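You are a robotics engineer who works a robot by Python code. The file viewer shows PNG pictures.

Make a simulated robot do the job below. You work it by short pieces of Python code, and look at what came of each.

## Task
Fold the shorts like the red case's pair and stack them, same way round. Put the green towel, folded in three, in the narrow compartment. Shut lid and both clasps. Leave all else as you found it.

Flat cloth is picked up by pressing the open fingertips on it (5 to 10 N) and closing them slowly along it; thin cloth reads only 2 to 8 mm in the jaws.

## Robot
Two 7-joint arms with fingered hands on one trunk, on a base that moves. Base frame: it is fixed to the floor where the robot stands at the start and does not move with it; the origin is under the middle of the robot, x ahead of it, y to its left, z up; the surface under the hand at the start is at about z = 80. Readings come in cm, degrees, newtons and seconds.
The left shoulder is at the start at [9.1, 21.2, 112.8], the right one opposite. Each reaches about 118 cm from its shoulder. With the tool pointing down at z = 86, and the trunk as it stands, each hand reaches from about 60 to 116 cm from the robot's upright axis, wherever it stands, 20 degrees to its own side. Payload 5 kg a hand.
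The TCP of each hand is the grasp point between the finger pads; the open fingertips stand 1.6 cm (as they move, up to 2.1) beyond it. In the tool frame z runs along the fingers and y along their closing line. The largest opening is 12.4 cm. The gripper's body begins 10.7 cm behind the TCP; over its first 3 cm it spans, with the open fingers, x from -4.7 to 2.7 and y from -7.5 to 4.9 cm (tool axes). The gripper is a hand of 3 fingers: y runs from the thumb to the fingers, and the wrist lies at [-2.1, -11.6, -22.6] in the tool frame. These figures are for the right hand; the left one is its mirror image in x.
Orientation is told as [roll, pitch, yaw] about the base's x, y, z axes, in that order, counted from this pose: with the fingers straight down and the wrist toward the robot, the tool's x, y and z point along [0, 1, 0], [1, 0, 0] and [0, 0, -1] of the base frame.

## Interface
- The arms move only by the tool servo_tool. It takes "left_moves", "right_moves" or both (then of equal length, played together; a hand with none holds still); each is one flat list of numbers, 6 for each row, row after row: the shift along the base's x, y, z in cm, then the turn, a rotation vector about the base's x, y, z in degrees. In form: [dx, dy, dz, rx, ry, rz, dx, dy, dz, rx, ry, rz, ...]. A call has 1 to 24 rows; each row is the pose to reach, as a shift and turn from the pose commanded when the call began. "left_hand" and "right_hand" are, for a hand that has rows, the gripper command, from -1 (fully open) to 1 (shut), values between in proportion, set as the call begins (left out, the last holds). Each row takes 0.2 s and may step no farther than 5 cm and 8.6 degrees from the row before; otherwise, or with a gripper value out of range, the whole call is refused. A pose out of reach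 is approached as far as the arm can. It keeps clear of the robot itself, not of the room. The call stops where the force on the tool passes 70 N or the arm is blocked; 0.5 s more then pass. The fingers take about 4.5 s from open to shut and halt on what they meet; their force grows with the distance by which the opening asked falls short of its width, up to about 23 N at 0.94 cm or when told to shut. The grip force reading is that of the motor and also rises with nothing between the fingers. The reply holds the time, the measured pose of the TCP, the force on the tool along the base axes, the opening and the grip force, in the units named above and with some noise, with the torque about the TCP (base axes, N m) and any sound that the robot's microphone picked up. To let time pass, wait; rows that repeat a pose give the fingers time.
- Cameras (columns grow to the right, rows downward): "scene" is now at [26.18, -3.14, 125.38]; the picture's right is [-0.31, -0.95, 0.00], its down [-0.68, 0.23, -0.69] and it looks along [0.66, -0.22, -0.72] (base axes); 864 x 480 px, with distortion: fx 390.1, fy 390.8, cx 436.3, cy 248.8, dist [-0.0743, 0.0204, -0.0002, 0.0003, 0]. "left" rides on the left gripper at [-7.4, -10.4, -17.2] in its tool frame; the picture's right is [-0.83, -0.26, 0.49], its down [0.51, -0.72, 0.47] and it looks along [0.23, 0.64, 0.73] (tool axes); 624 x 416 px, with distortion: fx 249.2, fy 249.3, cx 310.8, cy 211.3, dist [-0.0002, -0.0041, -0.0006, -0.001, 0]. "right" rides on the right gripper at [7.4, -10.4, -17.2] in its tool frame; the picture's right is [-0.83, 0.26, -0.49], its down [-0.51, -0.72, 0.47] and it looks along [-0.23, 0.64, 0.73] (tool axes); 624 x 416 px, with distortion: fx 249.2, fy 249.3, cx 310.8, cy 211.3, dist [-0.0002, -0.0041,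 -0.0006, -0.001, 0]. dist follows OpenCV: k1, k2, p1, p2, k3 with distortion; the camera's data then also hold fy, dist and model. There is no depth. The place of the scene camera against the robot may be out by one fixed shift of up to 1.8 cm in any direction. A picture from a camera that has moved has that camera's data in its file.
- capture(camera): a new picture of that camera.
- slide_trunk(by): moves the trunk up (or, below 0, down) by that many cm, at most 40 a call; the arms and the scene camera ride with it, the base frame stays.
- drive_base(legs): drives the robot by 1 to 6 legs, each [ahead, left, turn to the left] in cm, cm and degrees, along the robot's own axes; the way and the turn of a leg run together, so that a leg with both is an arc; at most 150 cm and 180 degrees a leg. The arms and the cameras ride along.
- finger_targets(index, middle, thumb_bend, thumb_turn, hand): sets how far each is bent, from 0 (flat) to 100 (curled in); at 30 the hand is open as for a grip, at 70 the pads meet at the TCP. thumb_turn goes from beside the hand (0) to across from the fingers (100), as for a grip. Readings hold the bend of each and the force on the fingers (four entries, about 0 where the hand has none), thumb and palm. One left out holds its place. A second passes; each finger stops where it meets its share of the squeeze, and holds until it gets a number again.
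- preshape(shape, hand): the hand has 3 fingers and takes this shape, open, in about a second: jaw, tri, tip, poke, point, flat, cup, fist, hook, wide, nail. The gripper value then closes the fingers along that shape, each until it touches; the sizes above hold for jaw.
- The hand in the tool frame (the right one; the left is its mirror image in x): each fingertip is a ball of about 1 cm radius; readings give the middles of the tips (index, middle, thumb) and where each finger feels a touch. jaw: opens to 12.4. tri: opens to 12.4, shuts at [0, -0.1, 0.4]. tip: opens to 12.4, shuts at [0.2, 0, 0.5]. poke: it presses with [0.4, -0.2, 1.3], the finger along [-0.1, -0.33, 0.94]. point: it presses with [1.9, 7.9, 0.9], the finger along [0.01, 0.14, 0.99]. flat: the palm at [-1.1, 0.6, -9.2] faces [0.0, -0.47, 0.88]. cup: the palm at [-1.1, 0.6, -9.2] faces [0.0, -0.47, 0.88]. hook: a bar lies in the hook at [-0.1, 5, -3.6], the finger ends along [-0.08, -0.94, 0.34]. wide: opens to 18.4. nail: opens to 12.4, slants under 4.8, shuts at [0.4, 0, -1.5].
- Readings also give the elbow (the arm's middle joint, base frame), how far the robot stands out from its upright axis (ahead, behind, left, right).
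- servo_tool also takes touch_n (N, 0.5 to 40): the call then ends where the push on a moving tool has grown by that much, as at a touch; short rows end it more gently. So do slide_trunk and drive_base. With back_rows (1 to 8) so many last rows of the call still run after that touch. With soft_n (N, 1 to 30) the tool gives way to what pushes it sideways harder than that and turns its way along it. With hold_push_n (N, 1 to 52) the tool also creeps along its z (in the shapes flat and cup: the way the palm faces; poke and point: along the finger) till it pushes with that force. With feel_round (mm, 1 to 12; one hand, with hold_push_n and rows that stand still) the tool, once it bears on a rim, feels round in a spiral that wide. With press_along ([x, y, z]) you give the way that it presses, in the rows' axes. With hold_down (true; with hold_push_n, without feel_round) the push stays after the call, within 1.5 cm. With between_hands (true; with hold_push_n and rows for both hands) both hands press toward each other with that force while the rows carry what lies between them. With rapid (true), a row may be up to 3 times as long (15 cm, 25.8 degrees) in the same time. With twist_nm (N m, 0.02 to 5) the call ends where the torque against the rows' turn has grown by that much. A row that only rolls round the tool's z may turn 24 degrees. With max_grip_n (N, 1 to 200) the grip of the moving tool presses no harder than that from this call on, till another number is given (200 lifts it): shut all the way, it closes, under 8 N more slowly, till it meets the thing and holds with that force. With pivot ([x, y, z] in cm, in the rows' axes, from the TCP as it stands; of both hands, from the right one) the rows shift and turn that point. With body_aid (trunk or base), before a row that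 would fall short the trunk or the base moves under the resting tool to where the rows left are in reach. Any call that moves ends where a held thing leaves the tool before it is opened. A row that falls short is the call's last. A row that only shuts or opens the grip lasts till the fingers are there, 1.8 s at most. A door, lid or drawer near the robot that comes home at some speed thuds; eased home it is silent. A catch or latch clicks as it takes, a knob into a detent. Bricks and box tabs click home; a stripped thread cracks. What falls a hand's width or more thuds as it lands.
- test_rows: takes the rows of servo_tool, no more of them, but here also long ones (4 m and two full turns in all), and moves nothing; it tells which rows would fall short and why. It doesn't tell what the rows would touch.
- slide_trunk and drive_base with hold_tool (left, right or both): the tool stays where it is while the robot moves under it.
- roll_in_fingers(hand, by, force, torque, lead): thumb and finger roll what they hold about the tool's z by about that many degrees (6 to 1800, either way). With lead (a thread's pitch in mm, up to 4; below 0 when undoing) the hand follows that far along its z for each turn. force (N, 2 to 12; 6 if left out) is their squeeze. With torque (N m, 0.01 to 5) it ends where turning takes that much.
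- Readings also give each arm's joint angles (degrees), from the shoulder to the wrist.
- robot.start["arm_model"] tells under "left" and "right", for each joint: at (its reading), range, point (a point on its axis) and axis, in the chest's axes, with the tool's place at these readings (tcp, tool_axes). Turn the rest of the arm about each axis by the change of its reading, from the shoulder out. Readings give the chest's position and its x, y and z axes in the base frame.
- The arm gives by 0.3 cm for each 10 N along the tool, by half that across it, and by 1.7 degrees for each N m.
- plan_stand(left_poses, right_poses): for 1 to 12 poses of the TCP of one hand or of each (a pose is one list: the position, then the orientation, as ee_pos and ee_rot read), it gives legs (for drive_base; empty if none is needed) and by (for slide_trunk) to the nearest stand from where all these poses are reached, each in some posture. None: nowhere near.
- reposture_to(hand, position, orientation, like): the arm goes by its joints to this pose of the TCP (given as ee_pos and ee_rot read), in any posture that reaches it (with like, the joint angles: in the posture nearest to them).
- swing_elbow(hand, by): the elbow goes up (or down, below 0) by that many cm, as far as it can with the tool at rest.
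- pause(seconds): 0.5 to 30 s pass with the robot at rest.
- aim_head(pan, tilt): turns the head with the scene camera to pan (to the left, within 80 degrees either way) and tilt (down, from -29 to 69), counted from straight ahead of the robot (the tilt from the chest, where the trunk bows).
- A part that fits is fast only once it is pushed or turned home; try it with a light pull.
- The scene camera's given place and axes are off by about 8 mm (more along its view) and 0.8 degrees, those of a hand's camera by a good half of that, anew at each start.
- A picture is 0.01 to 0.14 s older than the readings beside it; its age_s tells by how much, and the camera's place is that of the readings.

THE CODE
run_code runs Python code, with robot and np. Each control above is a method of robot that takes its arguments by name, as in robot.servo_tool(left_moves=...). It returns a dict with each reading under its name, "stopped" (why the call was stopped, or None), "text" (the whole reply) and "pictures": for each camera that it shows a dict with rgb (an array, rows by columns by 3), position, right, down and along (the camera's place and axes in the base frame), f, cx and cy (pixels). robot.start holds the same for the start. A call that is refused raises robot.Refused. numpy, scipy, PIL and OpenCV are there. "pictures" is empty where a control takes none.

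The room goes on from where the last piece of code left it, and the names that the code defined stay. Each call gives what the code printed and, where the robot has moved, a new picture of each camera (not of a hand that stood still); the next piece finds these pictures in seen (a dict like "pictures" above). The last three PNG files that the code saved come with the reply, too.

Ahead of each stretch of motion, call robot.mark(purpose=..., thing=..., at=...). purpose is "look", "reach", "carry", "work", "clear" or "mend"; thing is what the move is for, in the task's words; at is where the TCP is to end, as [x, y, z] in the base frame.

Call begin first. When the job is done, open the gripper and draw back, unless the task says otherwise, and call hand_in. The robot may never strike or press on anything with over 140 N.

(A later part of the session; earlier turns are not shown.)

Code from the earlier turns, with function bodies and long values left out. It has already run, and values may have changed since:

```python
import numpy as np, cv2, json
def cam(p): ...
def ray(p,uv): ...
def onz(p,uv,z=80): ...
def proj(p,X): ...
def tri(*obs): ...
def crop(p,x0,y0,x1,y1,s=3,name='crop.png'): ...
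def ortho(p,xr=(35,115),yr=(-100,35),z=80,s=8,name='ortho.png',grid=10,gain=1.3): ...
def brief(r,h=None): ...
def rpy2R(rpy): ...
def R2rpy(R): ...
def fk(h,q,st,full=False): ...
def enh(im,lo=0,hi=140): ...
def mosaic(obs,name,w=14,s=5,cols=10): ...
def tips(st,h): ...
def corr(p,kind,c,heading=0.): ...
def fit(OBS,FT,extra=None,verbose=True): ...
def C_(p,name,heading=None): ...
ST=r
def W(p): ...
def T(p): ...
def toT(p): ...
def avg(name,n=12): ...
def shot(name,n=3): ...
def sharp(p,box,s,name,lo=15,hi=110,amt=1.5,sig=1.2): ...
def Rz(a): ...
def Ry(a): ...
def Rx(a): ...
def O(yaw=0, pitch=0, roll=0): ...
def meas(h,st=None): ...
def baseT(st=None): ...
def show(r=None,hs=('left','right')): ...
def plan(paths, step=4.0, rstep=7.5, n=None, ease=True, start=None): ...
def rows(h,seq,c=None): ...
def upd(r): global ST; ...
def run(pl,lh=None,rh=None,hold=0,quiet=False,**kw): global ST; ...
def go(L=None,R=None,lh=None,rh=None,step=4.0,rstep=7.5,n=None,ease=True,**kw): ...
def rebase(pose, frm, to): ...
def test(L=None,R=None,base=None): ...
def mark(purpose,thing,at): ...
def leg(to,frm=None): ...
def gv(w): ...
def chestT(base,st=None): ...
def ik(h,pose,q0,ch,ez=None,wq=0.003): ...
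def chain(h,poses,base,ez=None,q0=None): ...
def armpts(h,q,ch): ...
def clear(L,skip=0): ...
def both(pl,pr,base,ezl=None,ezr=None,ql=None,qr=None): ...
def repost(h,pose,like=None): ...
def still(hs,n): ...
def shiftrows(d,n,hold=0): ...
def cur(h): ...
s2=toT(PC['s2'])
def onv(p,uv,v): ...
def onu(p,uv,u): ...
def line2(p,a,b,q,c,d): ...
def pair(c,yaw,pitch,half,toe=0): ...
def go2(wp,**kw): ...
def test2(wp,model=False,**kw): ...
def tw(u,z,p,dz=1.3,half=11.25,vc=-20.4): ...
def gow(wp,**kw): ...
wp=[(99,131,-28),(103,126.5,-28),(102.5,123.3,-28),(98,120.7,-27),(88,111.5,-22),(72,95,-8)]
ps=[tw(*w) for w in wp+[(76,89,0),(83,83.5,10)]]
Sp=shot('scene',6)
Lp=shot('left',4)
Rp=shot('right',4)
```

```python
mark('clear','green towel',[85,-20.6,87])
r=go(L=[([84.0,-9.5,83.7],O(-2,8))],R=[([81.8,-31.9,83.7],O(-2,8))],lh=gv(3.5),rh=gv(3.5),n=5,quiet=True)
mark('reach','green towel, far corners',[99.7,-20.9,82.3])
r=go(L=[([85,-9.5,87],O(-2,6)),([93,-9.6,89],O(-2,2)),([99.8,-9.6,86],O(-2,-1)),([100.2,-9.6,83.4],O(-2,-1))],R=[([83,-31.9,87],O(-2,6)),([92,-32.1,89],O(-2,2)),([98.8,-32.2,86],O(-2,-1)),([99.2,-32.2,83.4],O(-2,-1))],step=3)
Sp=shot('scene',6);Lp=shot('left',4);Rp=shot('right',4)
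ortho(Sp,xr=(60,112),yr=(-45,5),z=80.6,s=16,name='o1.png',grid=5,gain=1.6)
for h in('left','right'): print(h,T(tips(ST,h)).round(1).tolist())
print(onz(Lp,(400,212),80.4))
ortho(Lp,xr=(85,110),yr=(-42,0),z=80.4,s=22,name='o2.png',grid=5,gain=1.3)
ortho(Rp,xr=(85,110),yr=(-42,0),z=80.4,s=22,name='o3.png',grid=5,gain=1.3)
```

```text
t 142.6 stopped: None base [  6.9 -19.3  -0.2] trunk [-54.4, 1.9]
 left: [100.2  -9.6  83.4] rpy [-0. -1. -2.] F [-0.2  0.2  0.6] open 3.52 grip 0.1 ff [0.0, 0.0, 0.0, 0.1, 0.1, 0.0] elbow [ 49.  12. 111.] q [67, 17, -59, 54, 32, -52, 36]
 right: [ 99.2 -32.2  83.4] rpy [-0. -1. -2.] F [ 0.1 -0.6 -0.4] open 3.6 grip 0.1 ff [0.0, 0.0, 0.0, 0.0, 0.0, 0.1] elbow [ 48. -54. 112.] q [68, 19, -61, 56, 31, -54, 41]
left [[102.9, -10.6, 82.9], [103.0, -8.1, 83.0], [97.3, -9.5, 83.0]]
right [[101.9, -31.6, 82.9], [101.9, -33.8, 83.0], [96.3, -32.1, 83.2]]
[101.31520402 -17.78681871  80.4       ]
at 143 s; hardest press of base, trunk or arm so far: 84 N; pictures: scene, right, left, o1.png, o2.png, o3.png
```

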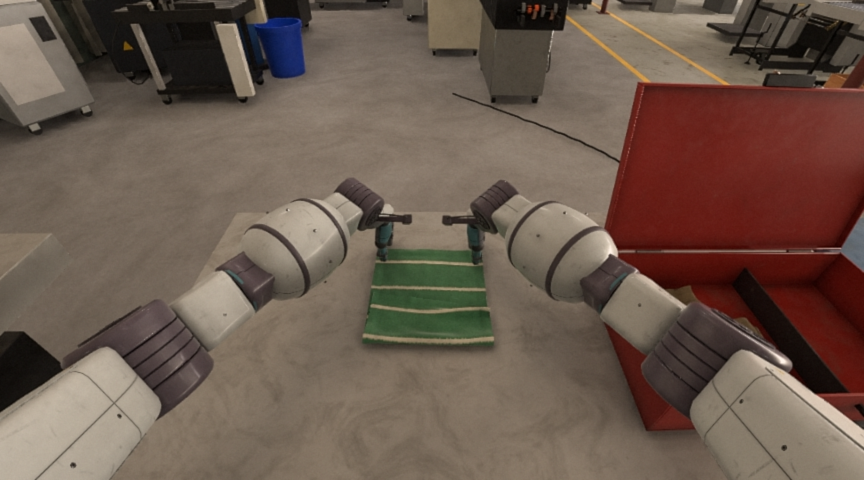

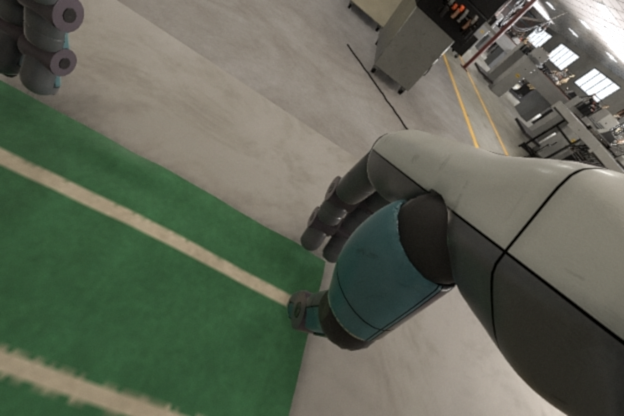

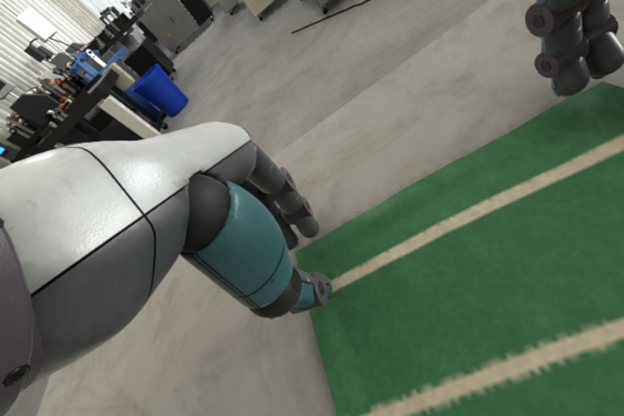

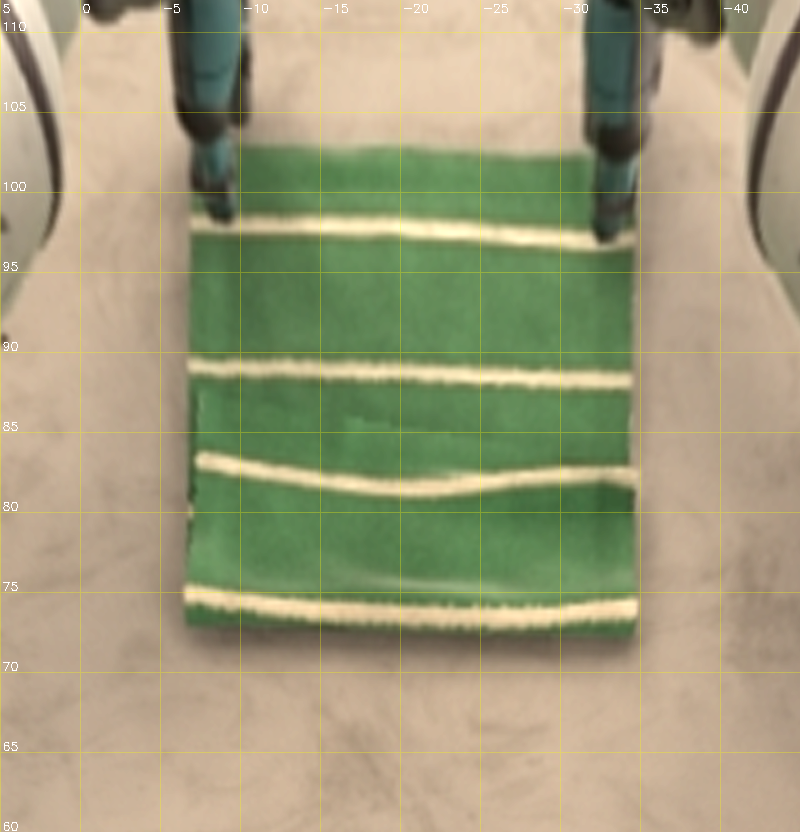

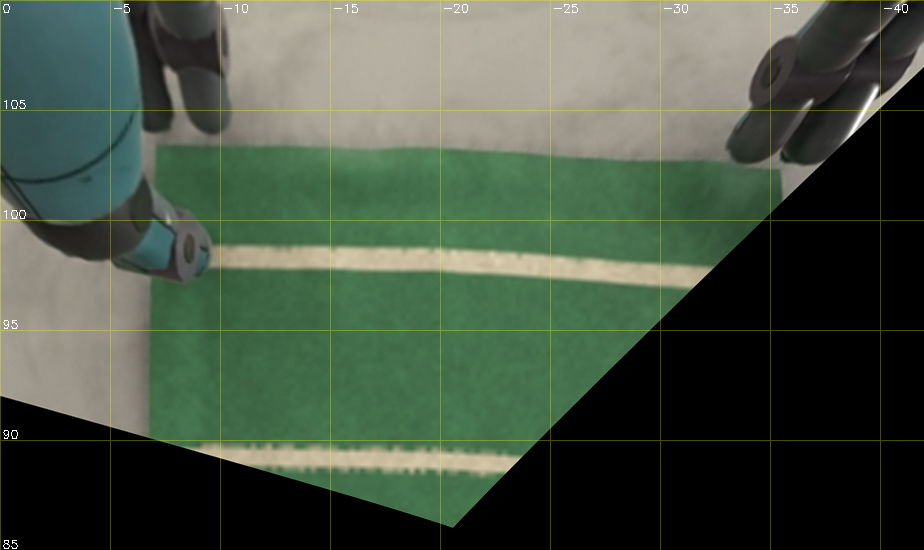

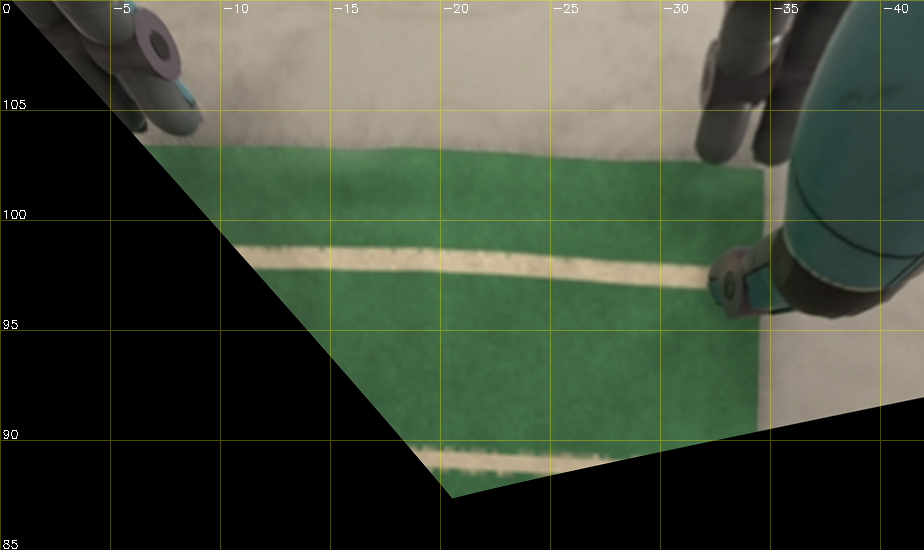

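```python
r=run(still(['left','right'],8),hold_push_n=7)
r=run(shiftrows({'left':(-1.5,0,0),'right':(-1.5,0,0)},6,4),lh=1,rh=1,hold_push_n=7)
Lp=shot('left',4);Rp=shot('right',4)
crop(Lp,460,0,624,170,4,'c1.png');crop(Rp,0,10,180,190,4,'c2.png')
```

```text
t 144.8 stopped: None base [  6.9 -19.3  -0.2] trunk [-54.4, 1.9]
 left: [100.1  -9.6  82.2] rpy [-0. -1. -2.] F [-0.1  0.4  9.2] open 3.54 grip 0.0 ff [0.0, 0.0, 0.0, 0.0, 0.1, 0.0] elbow [ 49.  12. 111.] q [67, 16, -59, 52, 32, -51, 35]
 right: [ 99.1 -32.2  82.2] rpy [-0. -1. -2.] F [ 1.  -0.3  9.3] open 3.42 grip 0.1 ff [0.0, 0.0, 0.0, 0.0, 0.0, 0.1] elbow [ 48. -53. 111.] q [67, 18, -61, 55, 31, -53, 41]
t 147.3 stopped: None base [  6.9 -19.3  -0.2] trunk [-54.4, 1.9]
 left: [98.7 -9.6 82.3] rpy [-0. -1. -2.] F [-0.4 -0.4  5.9] open 0.0 grip 22.5 ff [0.1, 0.0, 0.0, 0.0, 0.0, 0.1] elbow [ 48.  13. 110.] q [66, 18, -58, 56, 30, -53, 37]
 right: [ 97.6 -32.1  82.3] rpy [ 0. -1. -2.] F [-0.7  0.5  4.9] open 0.0 grip 22.6 ff [0.0, 0.0, 0.0, 0.0, 0.0, 0.0] elbow [ 47. -54. 111.] q [66, 20, -61, 59, 30, -55, 42]
at 147 s; hardest press of base, trunk or arm so far: 84 N; pictures: scene, right, left, c1.png, c2.png
```

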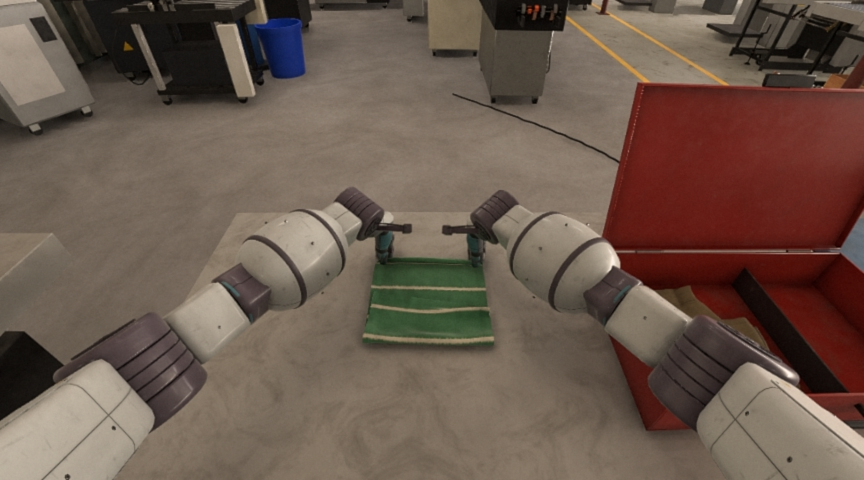

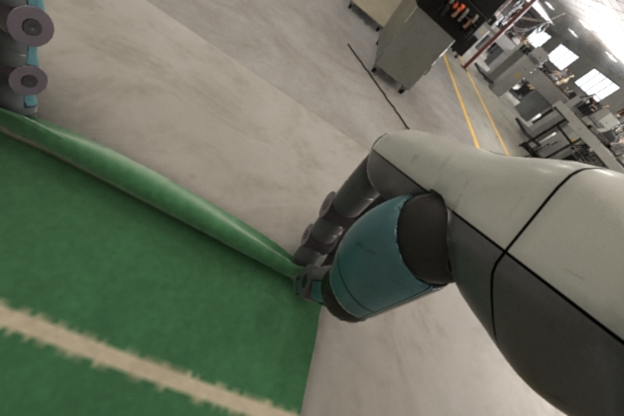

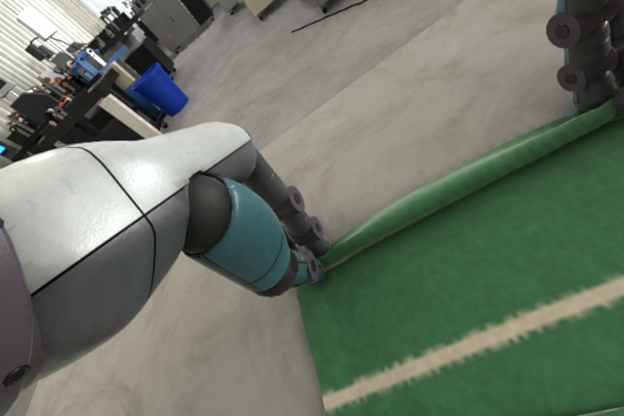

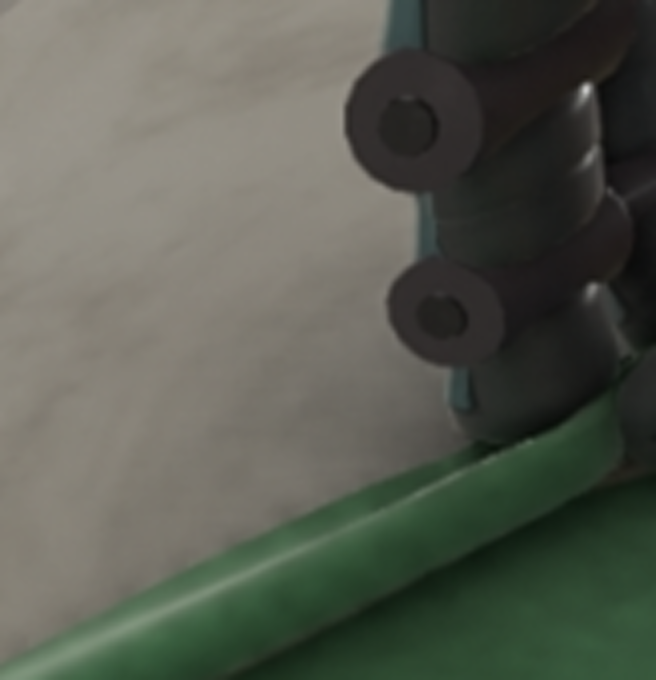

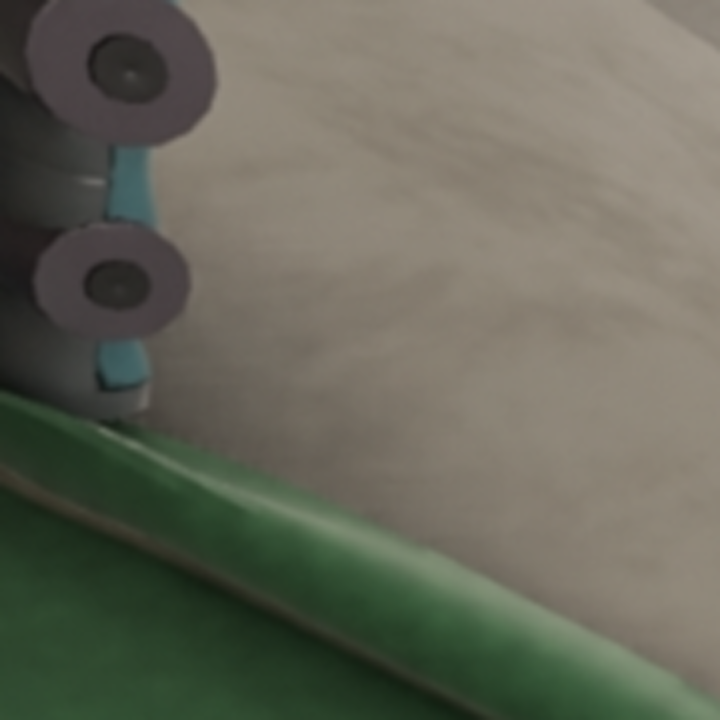

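```python
wp=[(97.6,86,-5),(93.8,90.3,-14),(88,92,-23),(82,89.7,-30),(77.4,85.2,-34)]
Lw=[([u,-9.4,z],O(-2,p)) for u,z,p in wp];Rw=[([u-0.9,-31.9,z],O(-2,p)) for u,z,p in wp]
test(L=Lw,R=Rw);both(Lw[-2:],Rw[-2:],baseT())
mark('work','green towel, second fold',[77,-20.7,85])
r=go(L=Lw,R=Rw,step=1.8,rstep=4)
Sp=shot('scene',6);Lp=shot('left',4);Rp=shot('right',4)
ortho(Sp,xr=(60,100),yr=(-45,5),z=81.2,s=16,name='o1.png',grid=5,gain=1.6)
```

```text
every row is in reach
 err 0.0 0.0 gap 1.7 L [ 38  32 -48 105 -14 -56  61] [ 30.  25. 100.] R [ 40  35 -51 106 -14 -58  68] [ 30. -66. 101.] {'table': 13.5, 'case': 9.7, 'lid': 25.5, 'slab': 17.2}
 err 0.0 0.0 gap 1.7 L [ 30  33 -47 106 -27 -52  68] [25. 25. 97.] R [ 32  36 -52 107 -27 -55  76] [ 25. -67.  99.] {'table': 9.4, 'case': 11.3, 'lid': 27.4, 'slab': 16.9}
t 151.4 stopped: None base [  6.9 -19.3  -0.2] trunk [-54.4, 1.9]
 left: [77.4 -9.4 84.8] rpy [  2. -34.  -3.] F [-0.4 -1.2  0.4] open 0.0 grip 23.1 ff [0.0, 0.0, 0.1, 0.1, 0.0, 0.1] elbow [ 27.  27. 100.] q [35, 36, -56, 106, -27, -55, 75]
 right: [ 76.5 -32.   84.8] rpy [  1. -34.  -3.] F [ 0.2  0.7 -0.1] open 0.0 grip 22.8 ff [0.0, 0.1, 0.1, 0.0, 0.1, 0.0] elbow [ 27. -68. 101.] q [37, 38, -59, 107, -28, -58, 81]
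at 151 s; hardest press of base, trunk or arm so far: 84 N; pictures: scene, right, left, o1.png
```

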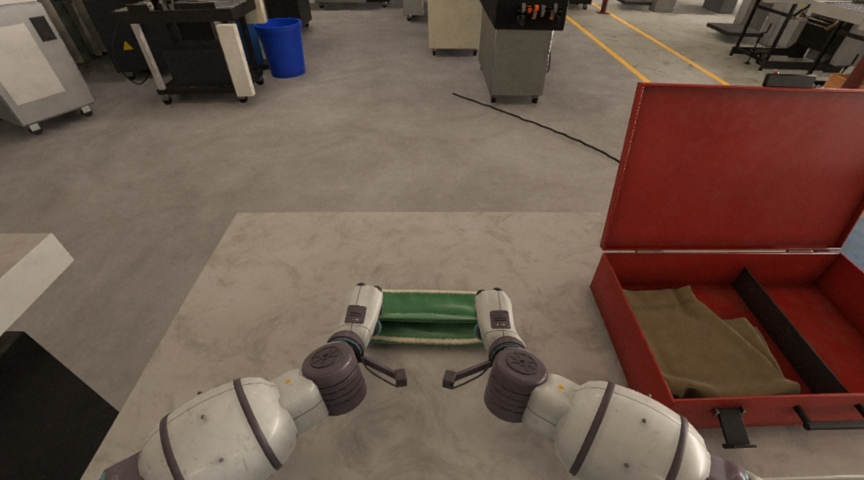

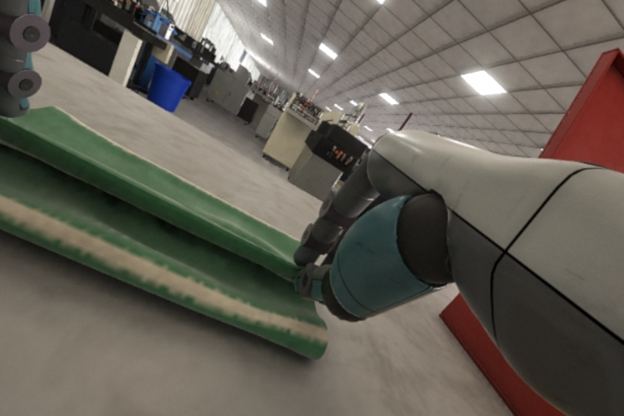

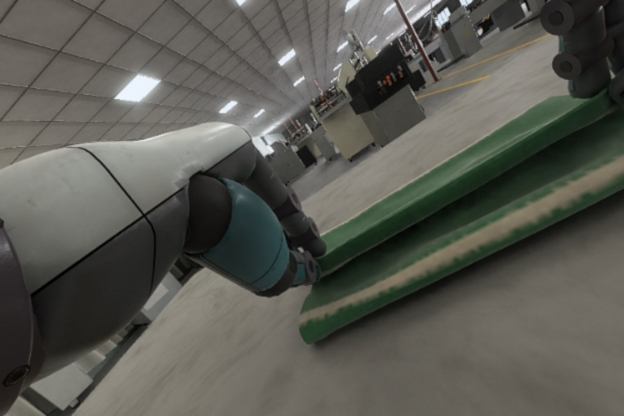

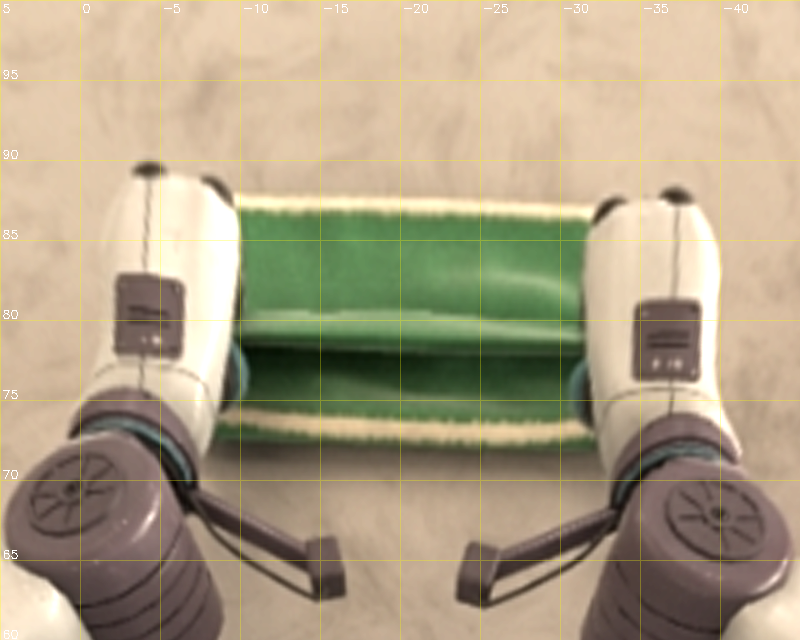

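```python
mark('clear','green towel',[70,-20.7,92])
r=go(L=[([76.7,-9.4,85.2],O(-2,-27))],R=[([75.8,-31.9,85.2],O(-2,-27))],lh=gv(2.6),rh=gv(2.6),n=5,ease=False,quiet=True)
wp=[(74,84.9,-16),(71,85,-10),(68.5,90,-6)]
r=go(L=[([u,-9.4,z],O(-2,p)) for u,z,p in wp],R=[([u-0.9,-31.9,z],O(-2,p)) for u,z,p in wp],step=1.6,rstep=5)
Sp=shot('scene',6);Lp=shot('left',4);Rp=shot('right',4)
ortho(Lp,xr=(65,95),yr=(-42,0),z=81.4,s=22,name='o2.png',grid=5,gain=1.3)
ortho(Rp,xr=(65,95),yr=(-42,0),z=81.4,s=22,name='o3.png',grid=5,gain=1.3)
```

```text
t 155.3 stopped: None base [  6.9 -19.3  -0.2] trunk [-54.4, 1.9]
 left: [68.5 -9.3 90. ] rpy [ 0. -6. -2.] F [-0.4 -0.4  0.1] open 2.76 grip 0.2 ff [0.1, 0.0, 0.1, 0.1, 0.0, 0.0] elbow [ 32.  30. 105.] q [44, 41, -55, 120, 14, -79, 60]
 right: [ 67.6 -31.9  89.9] rpy [ 0. -6. -2.] F [ 0.  -0.3  0. ] open 2.48 grip 0.0 ff [0.0, 0.0, 0.0, 0.1, 0.1, 0.0] elbow [ 31. -71. 106.] q [46, 43, -58, 120, 13, -80, 65]
at 155 s; hardest press of base, trunk or arm so far: 84 N; pictures: scene, right, left, o2.png, o3.png
```

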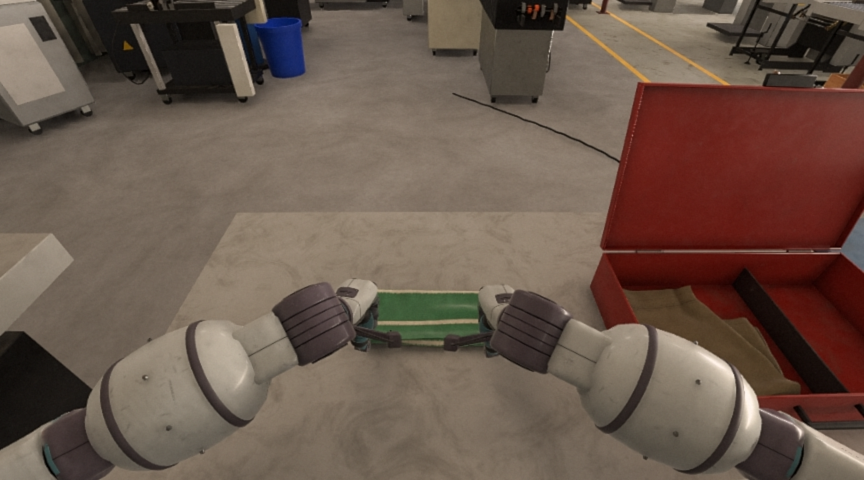

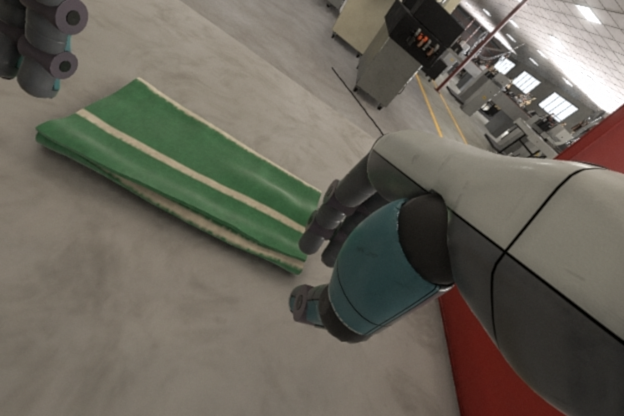

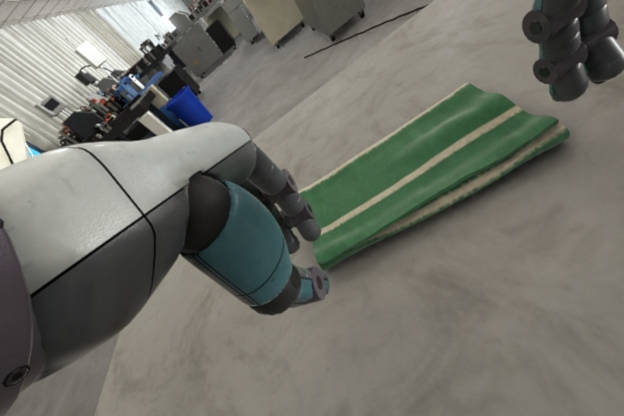

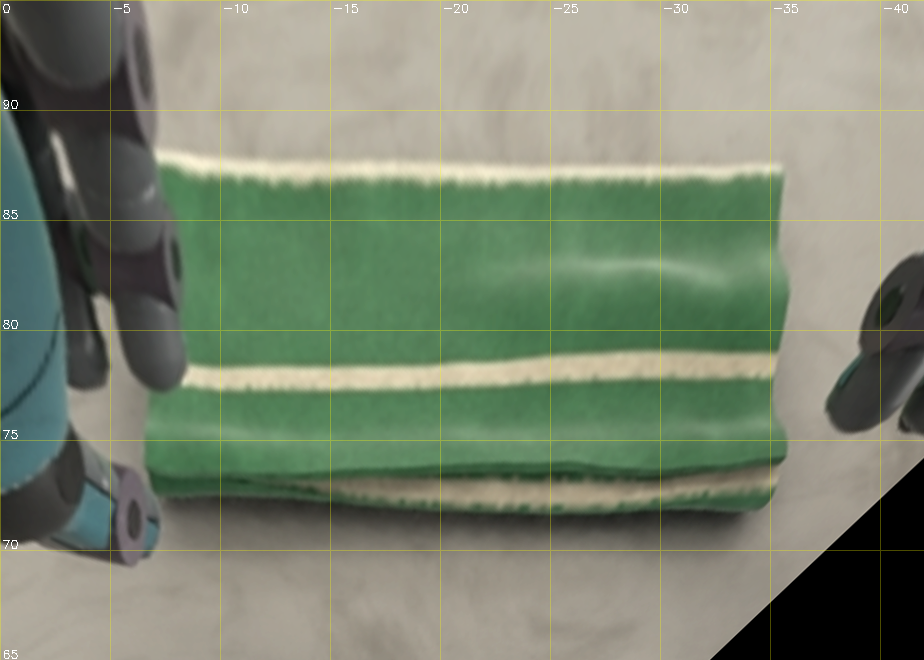

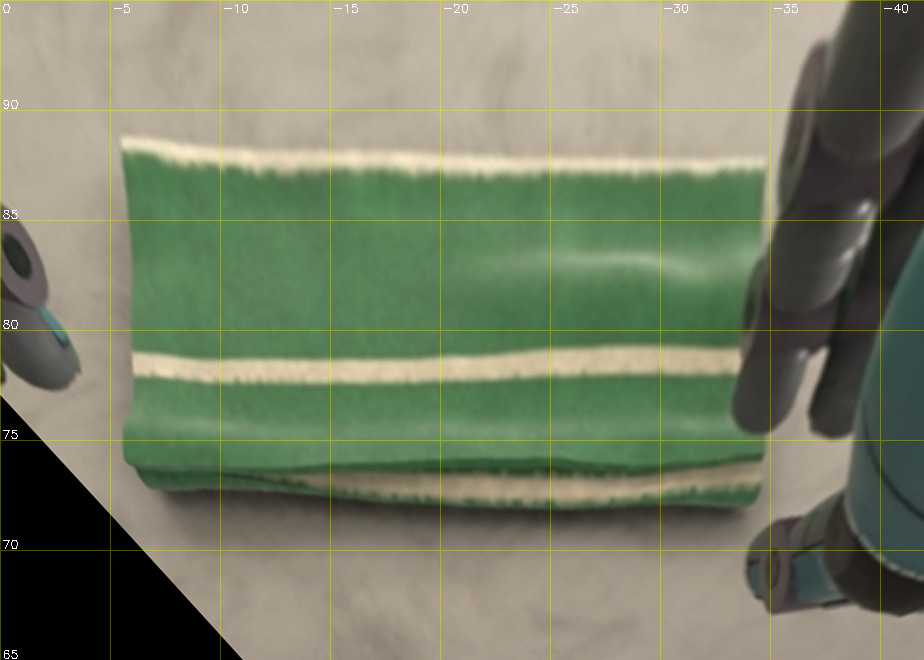

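```python
Rw=[([73,-31,92],O(40,-2)),([79.5,-29,88],O(85)),([79.7,-28.8,85],O(89,0,0.8))]
Lw=[([66,-5,95],O(-5,-6)),([64,-1,100],O(-10,-6)),([64,0,101],O(-10,-6))]
test(L=Lw,R=Rw);both(Lw,Rw,baseT())
mark('reach','green towel, folded',[79.7,-28.8,83])
r=go(L=Lw,R=Rw,rh=gv(8),step=3)
print(T(tips(ST,'right')).round(1).tolist())
r=run(still(['right'],10),hold_push_n=10)
print(T(tips(ST,'right')).round(1).tolist(),T(ST['right_wrist_torque']).round(2))
```

```text
every row is in reach
 err 0.0 0.0 gap 15.6 L [ 45  49 -52 127  21 -78  57] [ 30.  35. 109.] R [ 56  45 -58 108  50 -58  14] [ 35. -73. 112.] {'table': 24.7, 'case': 14.3, 'lid': 24.2, 'slab': 6.7}
 err 0.0 0.0 gap 24.2 L [ 46  57 -48 132  30 -75  53] [ 27.  40. 114.] R [ 60  30 -52  77  83 -72 -55] [ 42. -63. 110.] {'table': 22.0, 'case': 12.3, 'lid': 14.5, 'slab': 4.5}
 err 0.0 0.0 gap 26.1 L [ 46  59 -48 132  32 -75  52] [ 27.  41. 115.] R [ 60  28 -52  73  85 -72 -63] [ 42. -61. 109.] {'table': 19.9, 'case': 10.9, 'lid': 14.2, 'slab': 4.6}
t 158.6 stopped: None base [  6.9 -19.3  -0.2] trunk [-54.4, 1.9]
 left: [ 6.410e+01 -1.000e-01  1.011e+02] rpy [  1.  -6. -10.] F [-0.5 -0.1  0. ] open 2.76 grip 0.1 ff [0.1, 0.0, 0.0, 0.0, 0.0, 0.0] elbow [ 27.  41. 115.] q [46, 58, -47, 132, 32, -75, 52]
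 right: [ 79.7 -28.8  85.1] rpy [ 0. -1. 89.] F [ 0.2 -0.6 -0.7] open 8.12 grip 0.1 ff [0.1, 0.0, 0.0, 0.0, 0.0, 0.1] elbow [ 44. -63. 113.] q [66, 32, -66, 73, 94, -65, -62]
[[78.9, -23.9, 84.6], [81.2, -23.9, 84.6], [79.6, -34.0, 84.7]]
t 161.2 stopped: None base [  6.9 -19.3  -0.2] trunk [-54.4, 1.9]
 right: [ 79.7 -28.8  82.6] rpy [ 0. -0. 89.] F [-1.7 -1.4 10.1] open 8.06 grip 0.0 ff [0.0, 0.0, 0.1, 0.1, 0.1, 0.0] elbow [ 44. -63. 112.] q [65, 31, -66, 70, 94, -64, -64]
[[79.0, -23.7, 82.1], [81.5, -23.9, 82.2], [79.6, -33.9, 82.2]] [0.01 0.04 0.03]
at 161 s; hardest press of base, trunk or arm so far: 84 N; pictures: scene, right, left
```

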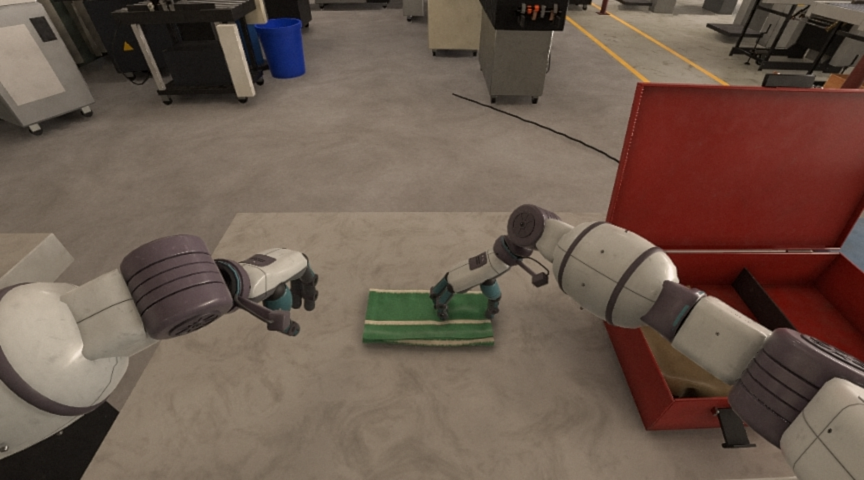

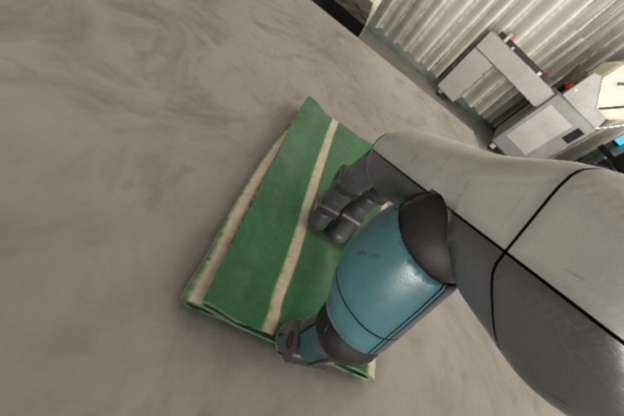

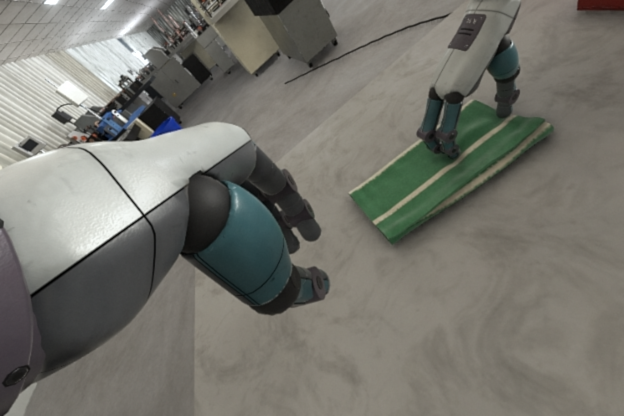

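```python
np.set_printoptions(suppress=True)
r=run(still(['right'],18),rh=1,hold_push_n=10)
Sp=shot('scene',6);Lp=shot('left',6);Rp=shot('right',4)
crop(Lp,340,40,570,250,5,'c1.png');crop(Rp,170,150,400,380,4,'c2.png')
```

```text
t 168.3 stopped: None base [  6.9 -19.3  -0.2] trunk [-54.4, 1.9]
 right: [ 79.7 -28.7  82.7] rpy [ 0. -1. 89.] F [-0.2  0.7 10. ] open 0.13 grip 22.5 ff [0.0, 0.1, 0.0, 0.0, 0.1, 0.1] elbow [ 44. -63. 112.] q [65, 31, -66, 70, 93, -64, -64]
at 168 s; hardest press of base, trunk or arm so far: 84 N; pictures: scene, right, c1.png, c2.png
```

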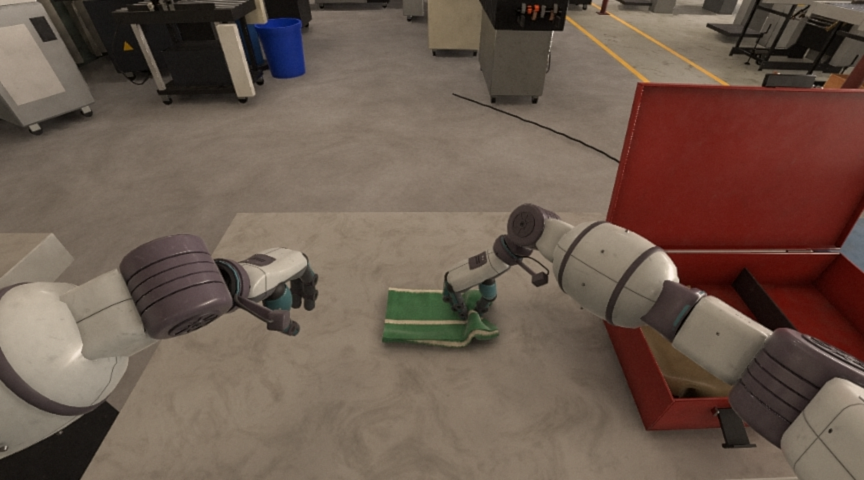

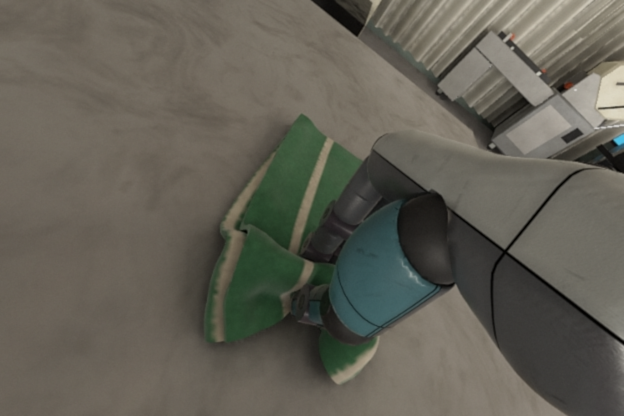

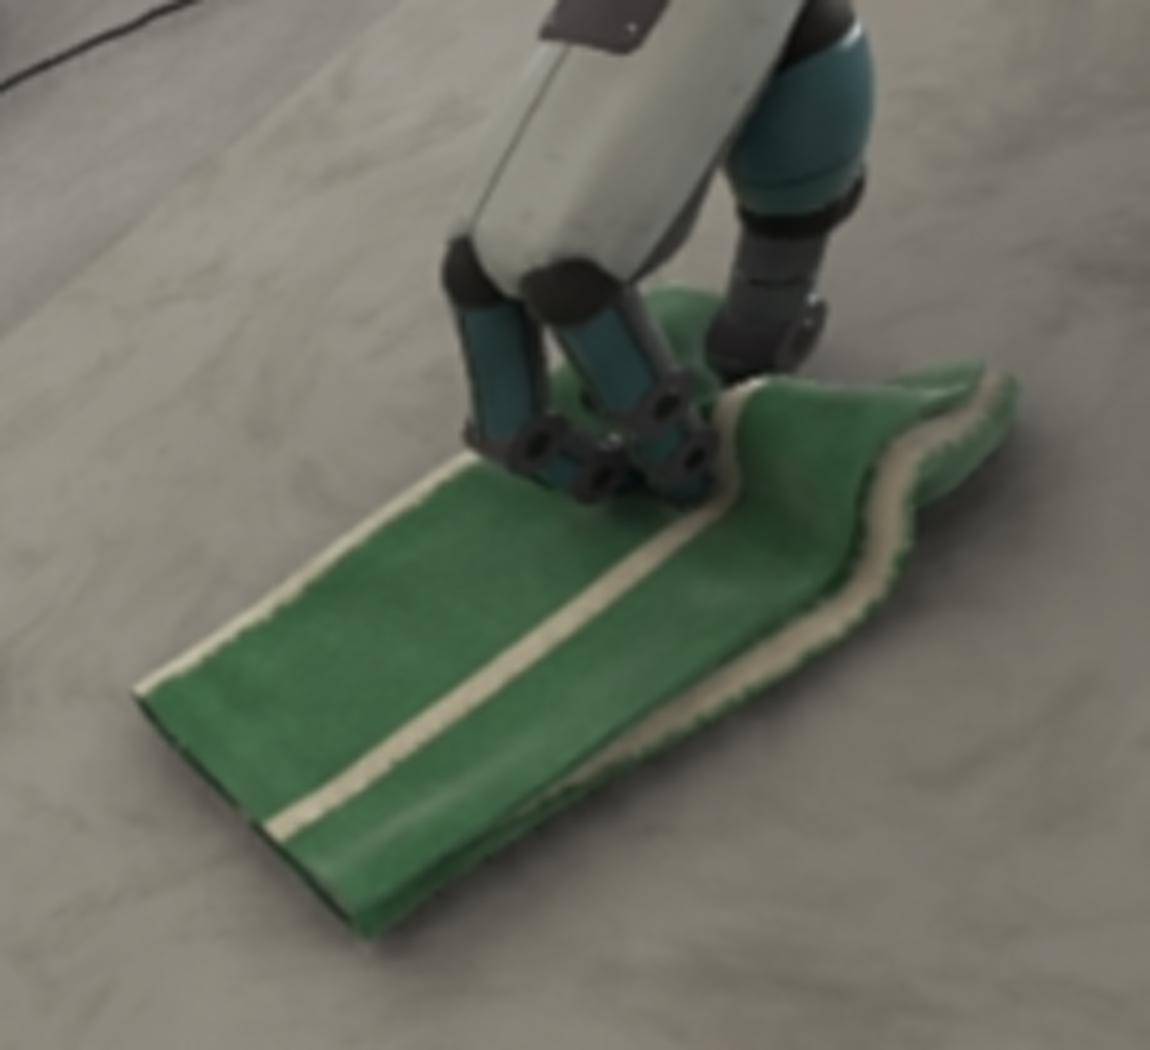

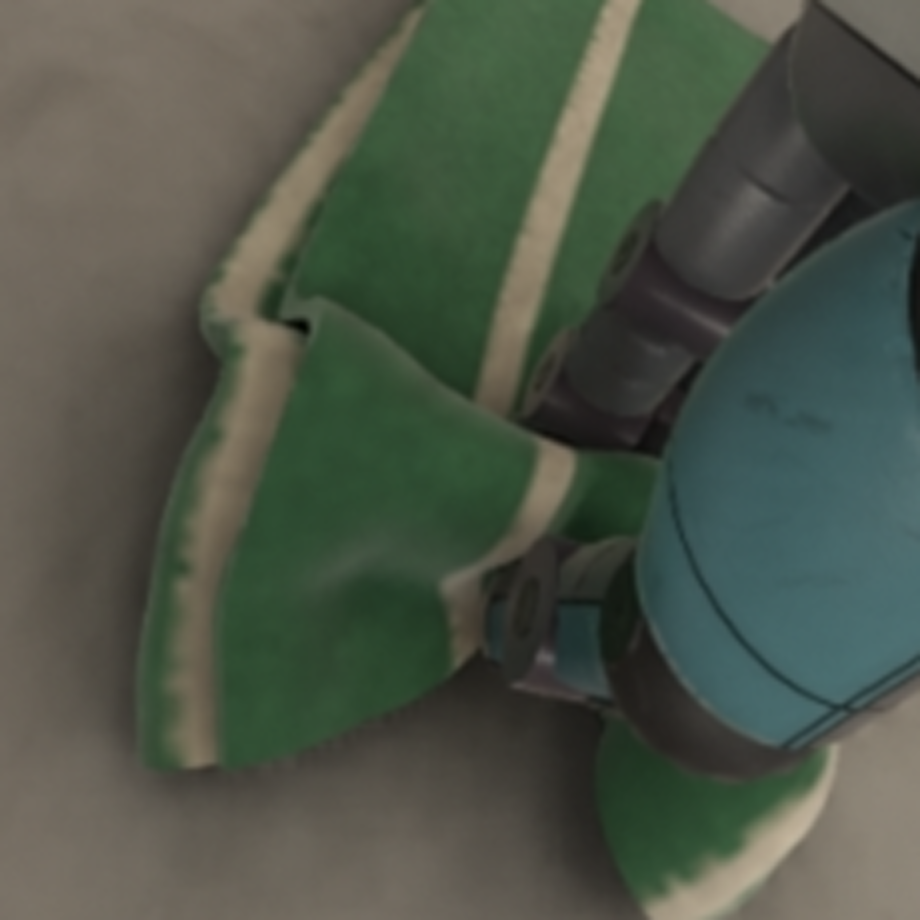

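```python
print('boxes',onz(s2,(768,176),78).round(),onz(s2,(815,196),78).round(),'blue table',onz(s2,(792,296),78).round())
Rw=[([79.7,-27.5,89],O(89)),([79.7,-25,100],O(88,-3)),([79.5,-28,109],O(65,-8)),([79,-34,115],O(25,-14)),([79,-37.5,117],O(0,-18))]
test(R=Rw)
mark('carry','green towel',[79,-109.4,117])
r=go(R=Rw,step=2.6,rstep=6)
Sp=shot('scene',6);Lp=shot('left',6)
crop(Sp,420,120,640,340,4,'c1.png')
```

```text
boxes [  80. -172.   78.] [  69. -176.   78.] blue table [  46. -139.   78.]
every row is in reach
t 173.4 stopped: None base [  6.9 -19.3  -0.2] trunk [-54.4, 1.9]
 right: [ 79.  -37.6 116.5] rpy [  0. -18.   0.] F [-0.3 -0.1 -0.4] open 0.0 grip 23.2 ff [0.1, 0.1, 0.1, 0.0, 0.0, 0.0] elbow [ 38. -75. 121.] q [70, 49, -54, 120, 31, -79, 58]
at 175 s; hardest press of base, trunk or arm so far: 84 N; pictures: scene, right, c1.png
```

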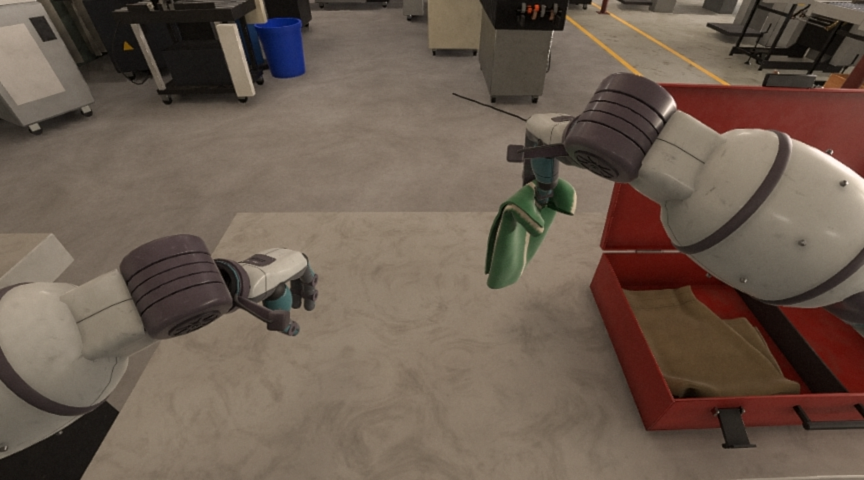

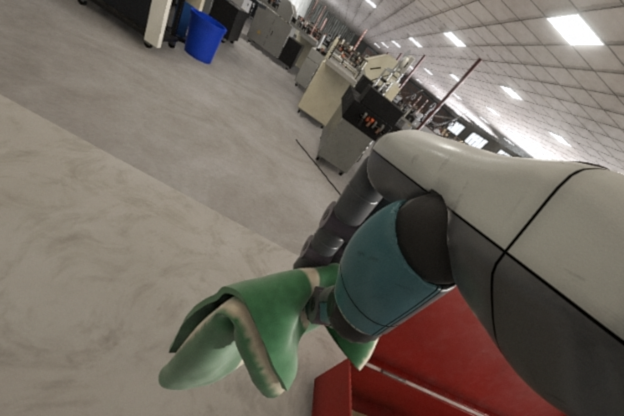

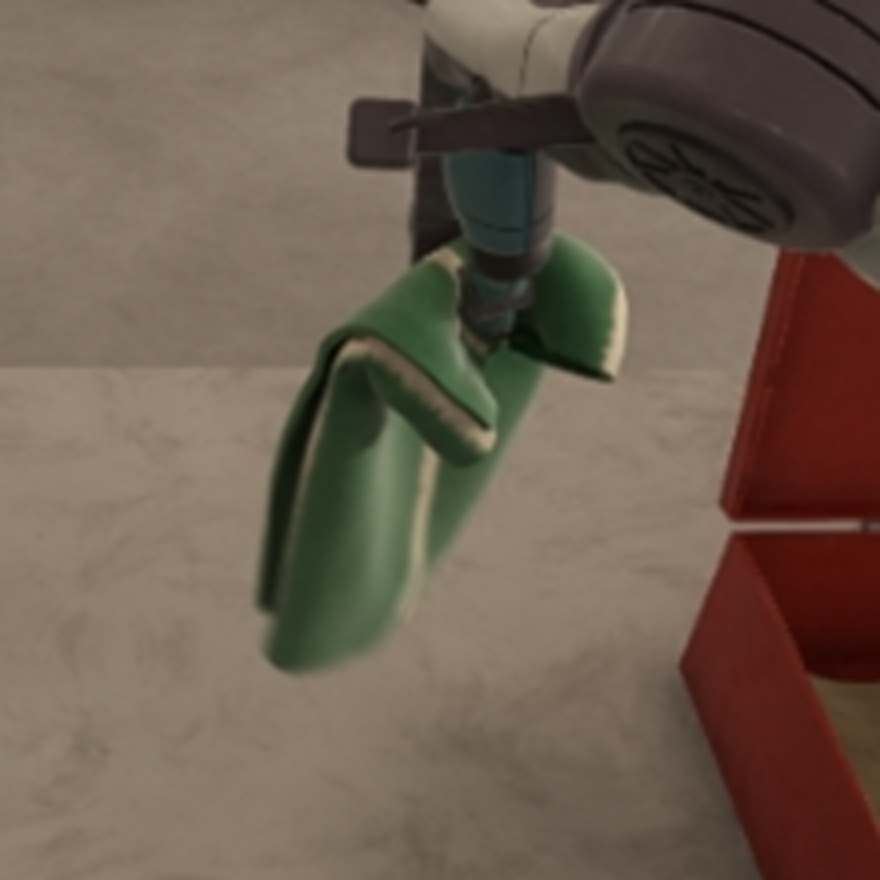

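```python
print(onu(Sp,(493,288),75),onu(Sp,(493,288),79))
b5=(3,-91,0)
r=upd(robot.drive_base(legs=[leg(b5)]));show(r)
r=upd(robot.aim_head(pan=-4,tilt=50))
Sp=shot('scene',6);Lp=shot('left',6);Rp=shot('right',4)
crop(Sp,420,70,660,370,4,'c1.png')
```

```text
[ 75.  -33.2  95.5] [ 79.  -34.2  91.1]
t 182.1 stopped: None base [  3.2 -89.5   0.5] trunk [-54.5, 1.9]
 left: [ 60.1 -69.3 101. ] rpy [ 1. -6. -9.] F [-0.2  0.2  0.5] open 2.76 grip 0.1 ff [0.0, 0.0, 0.0, 0.1, 0.1, 0.0] elbow [ 22. -29. 115.] q [46, 58, -47, 132, 32, -75, 52]
 right: [  75.7 -106.5  116.4] rpy [  0. -18.   1.] F [ 0.  -0.3 -0.9] open 0.0 grip 22.9 ff [0.0, 0.0, 0.1, 0.0, 0.0, 0.0] elbow [  36. -145.  121.] q [70, 49, -54, 120, 31, -79, 58]
at 184 s; hardest press of base, trunk or arm so far: 84 N; pictures: scene, right, left, c1.png
```

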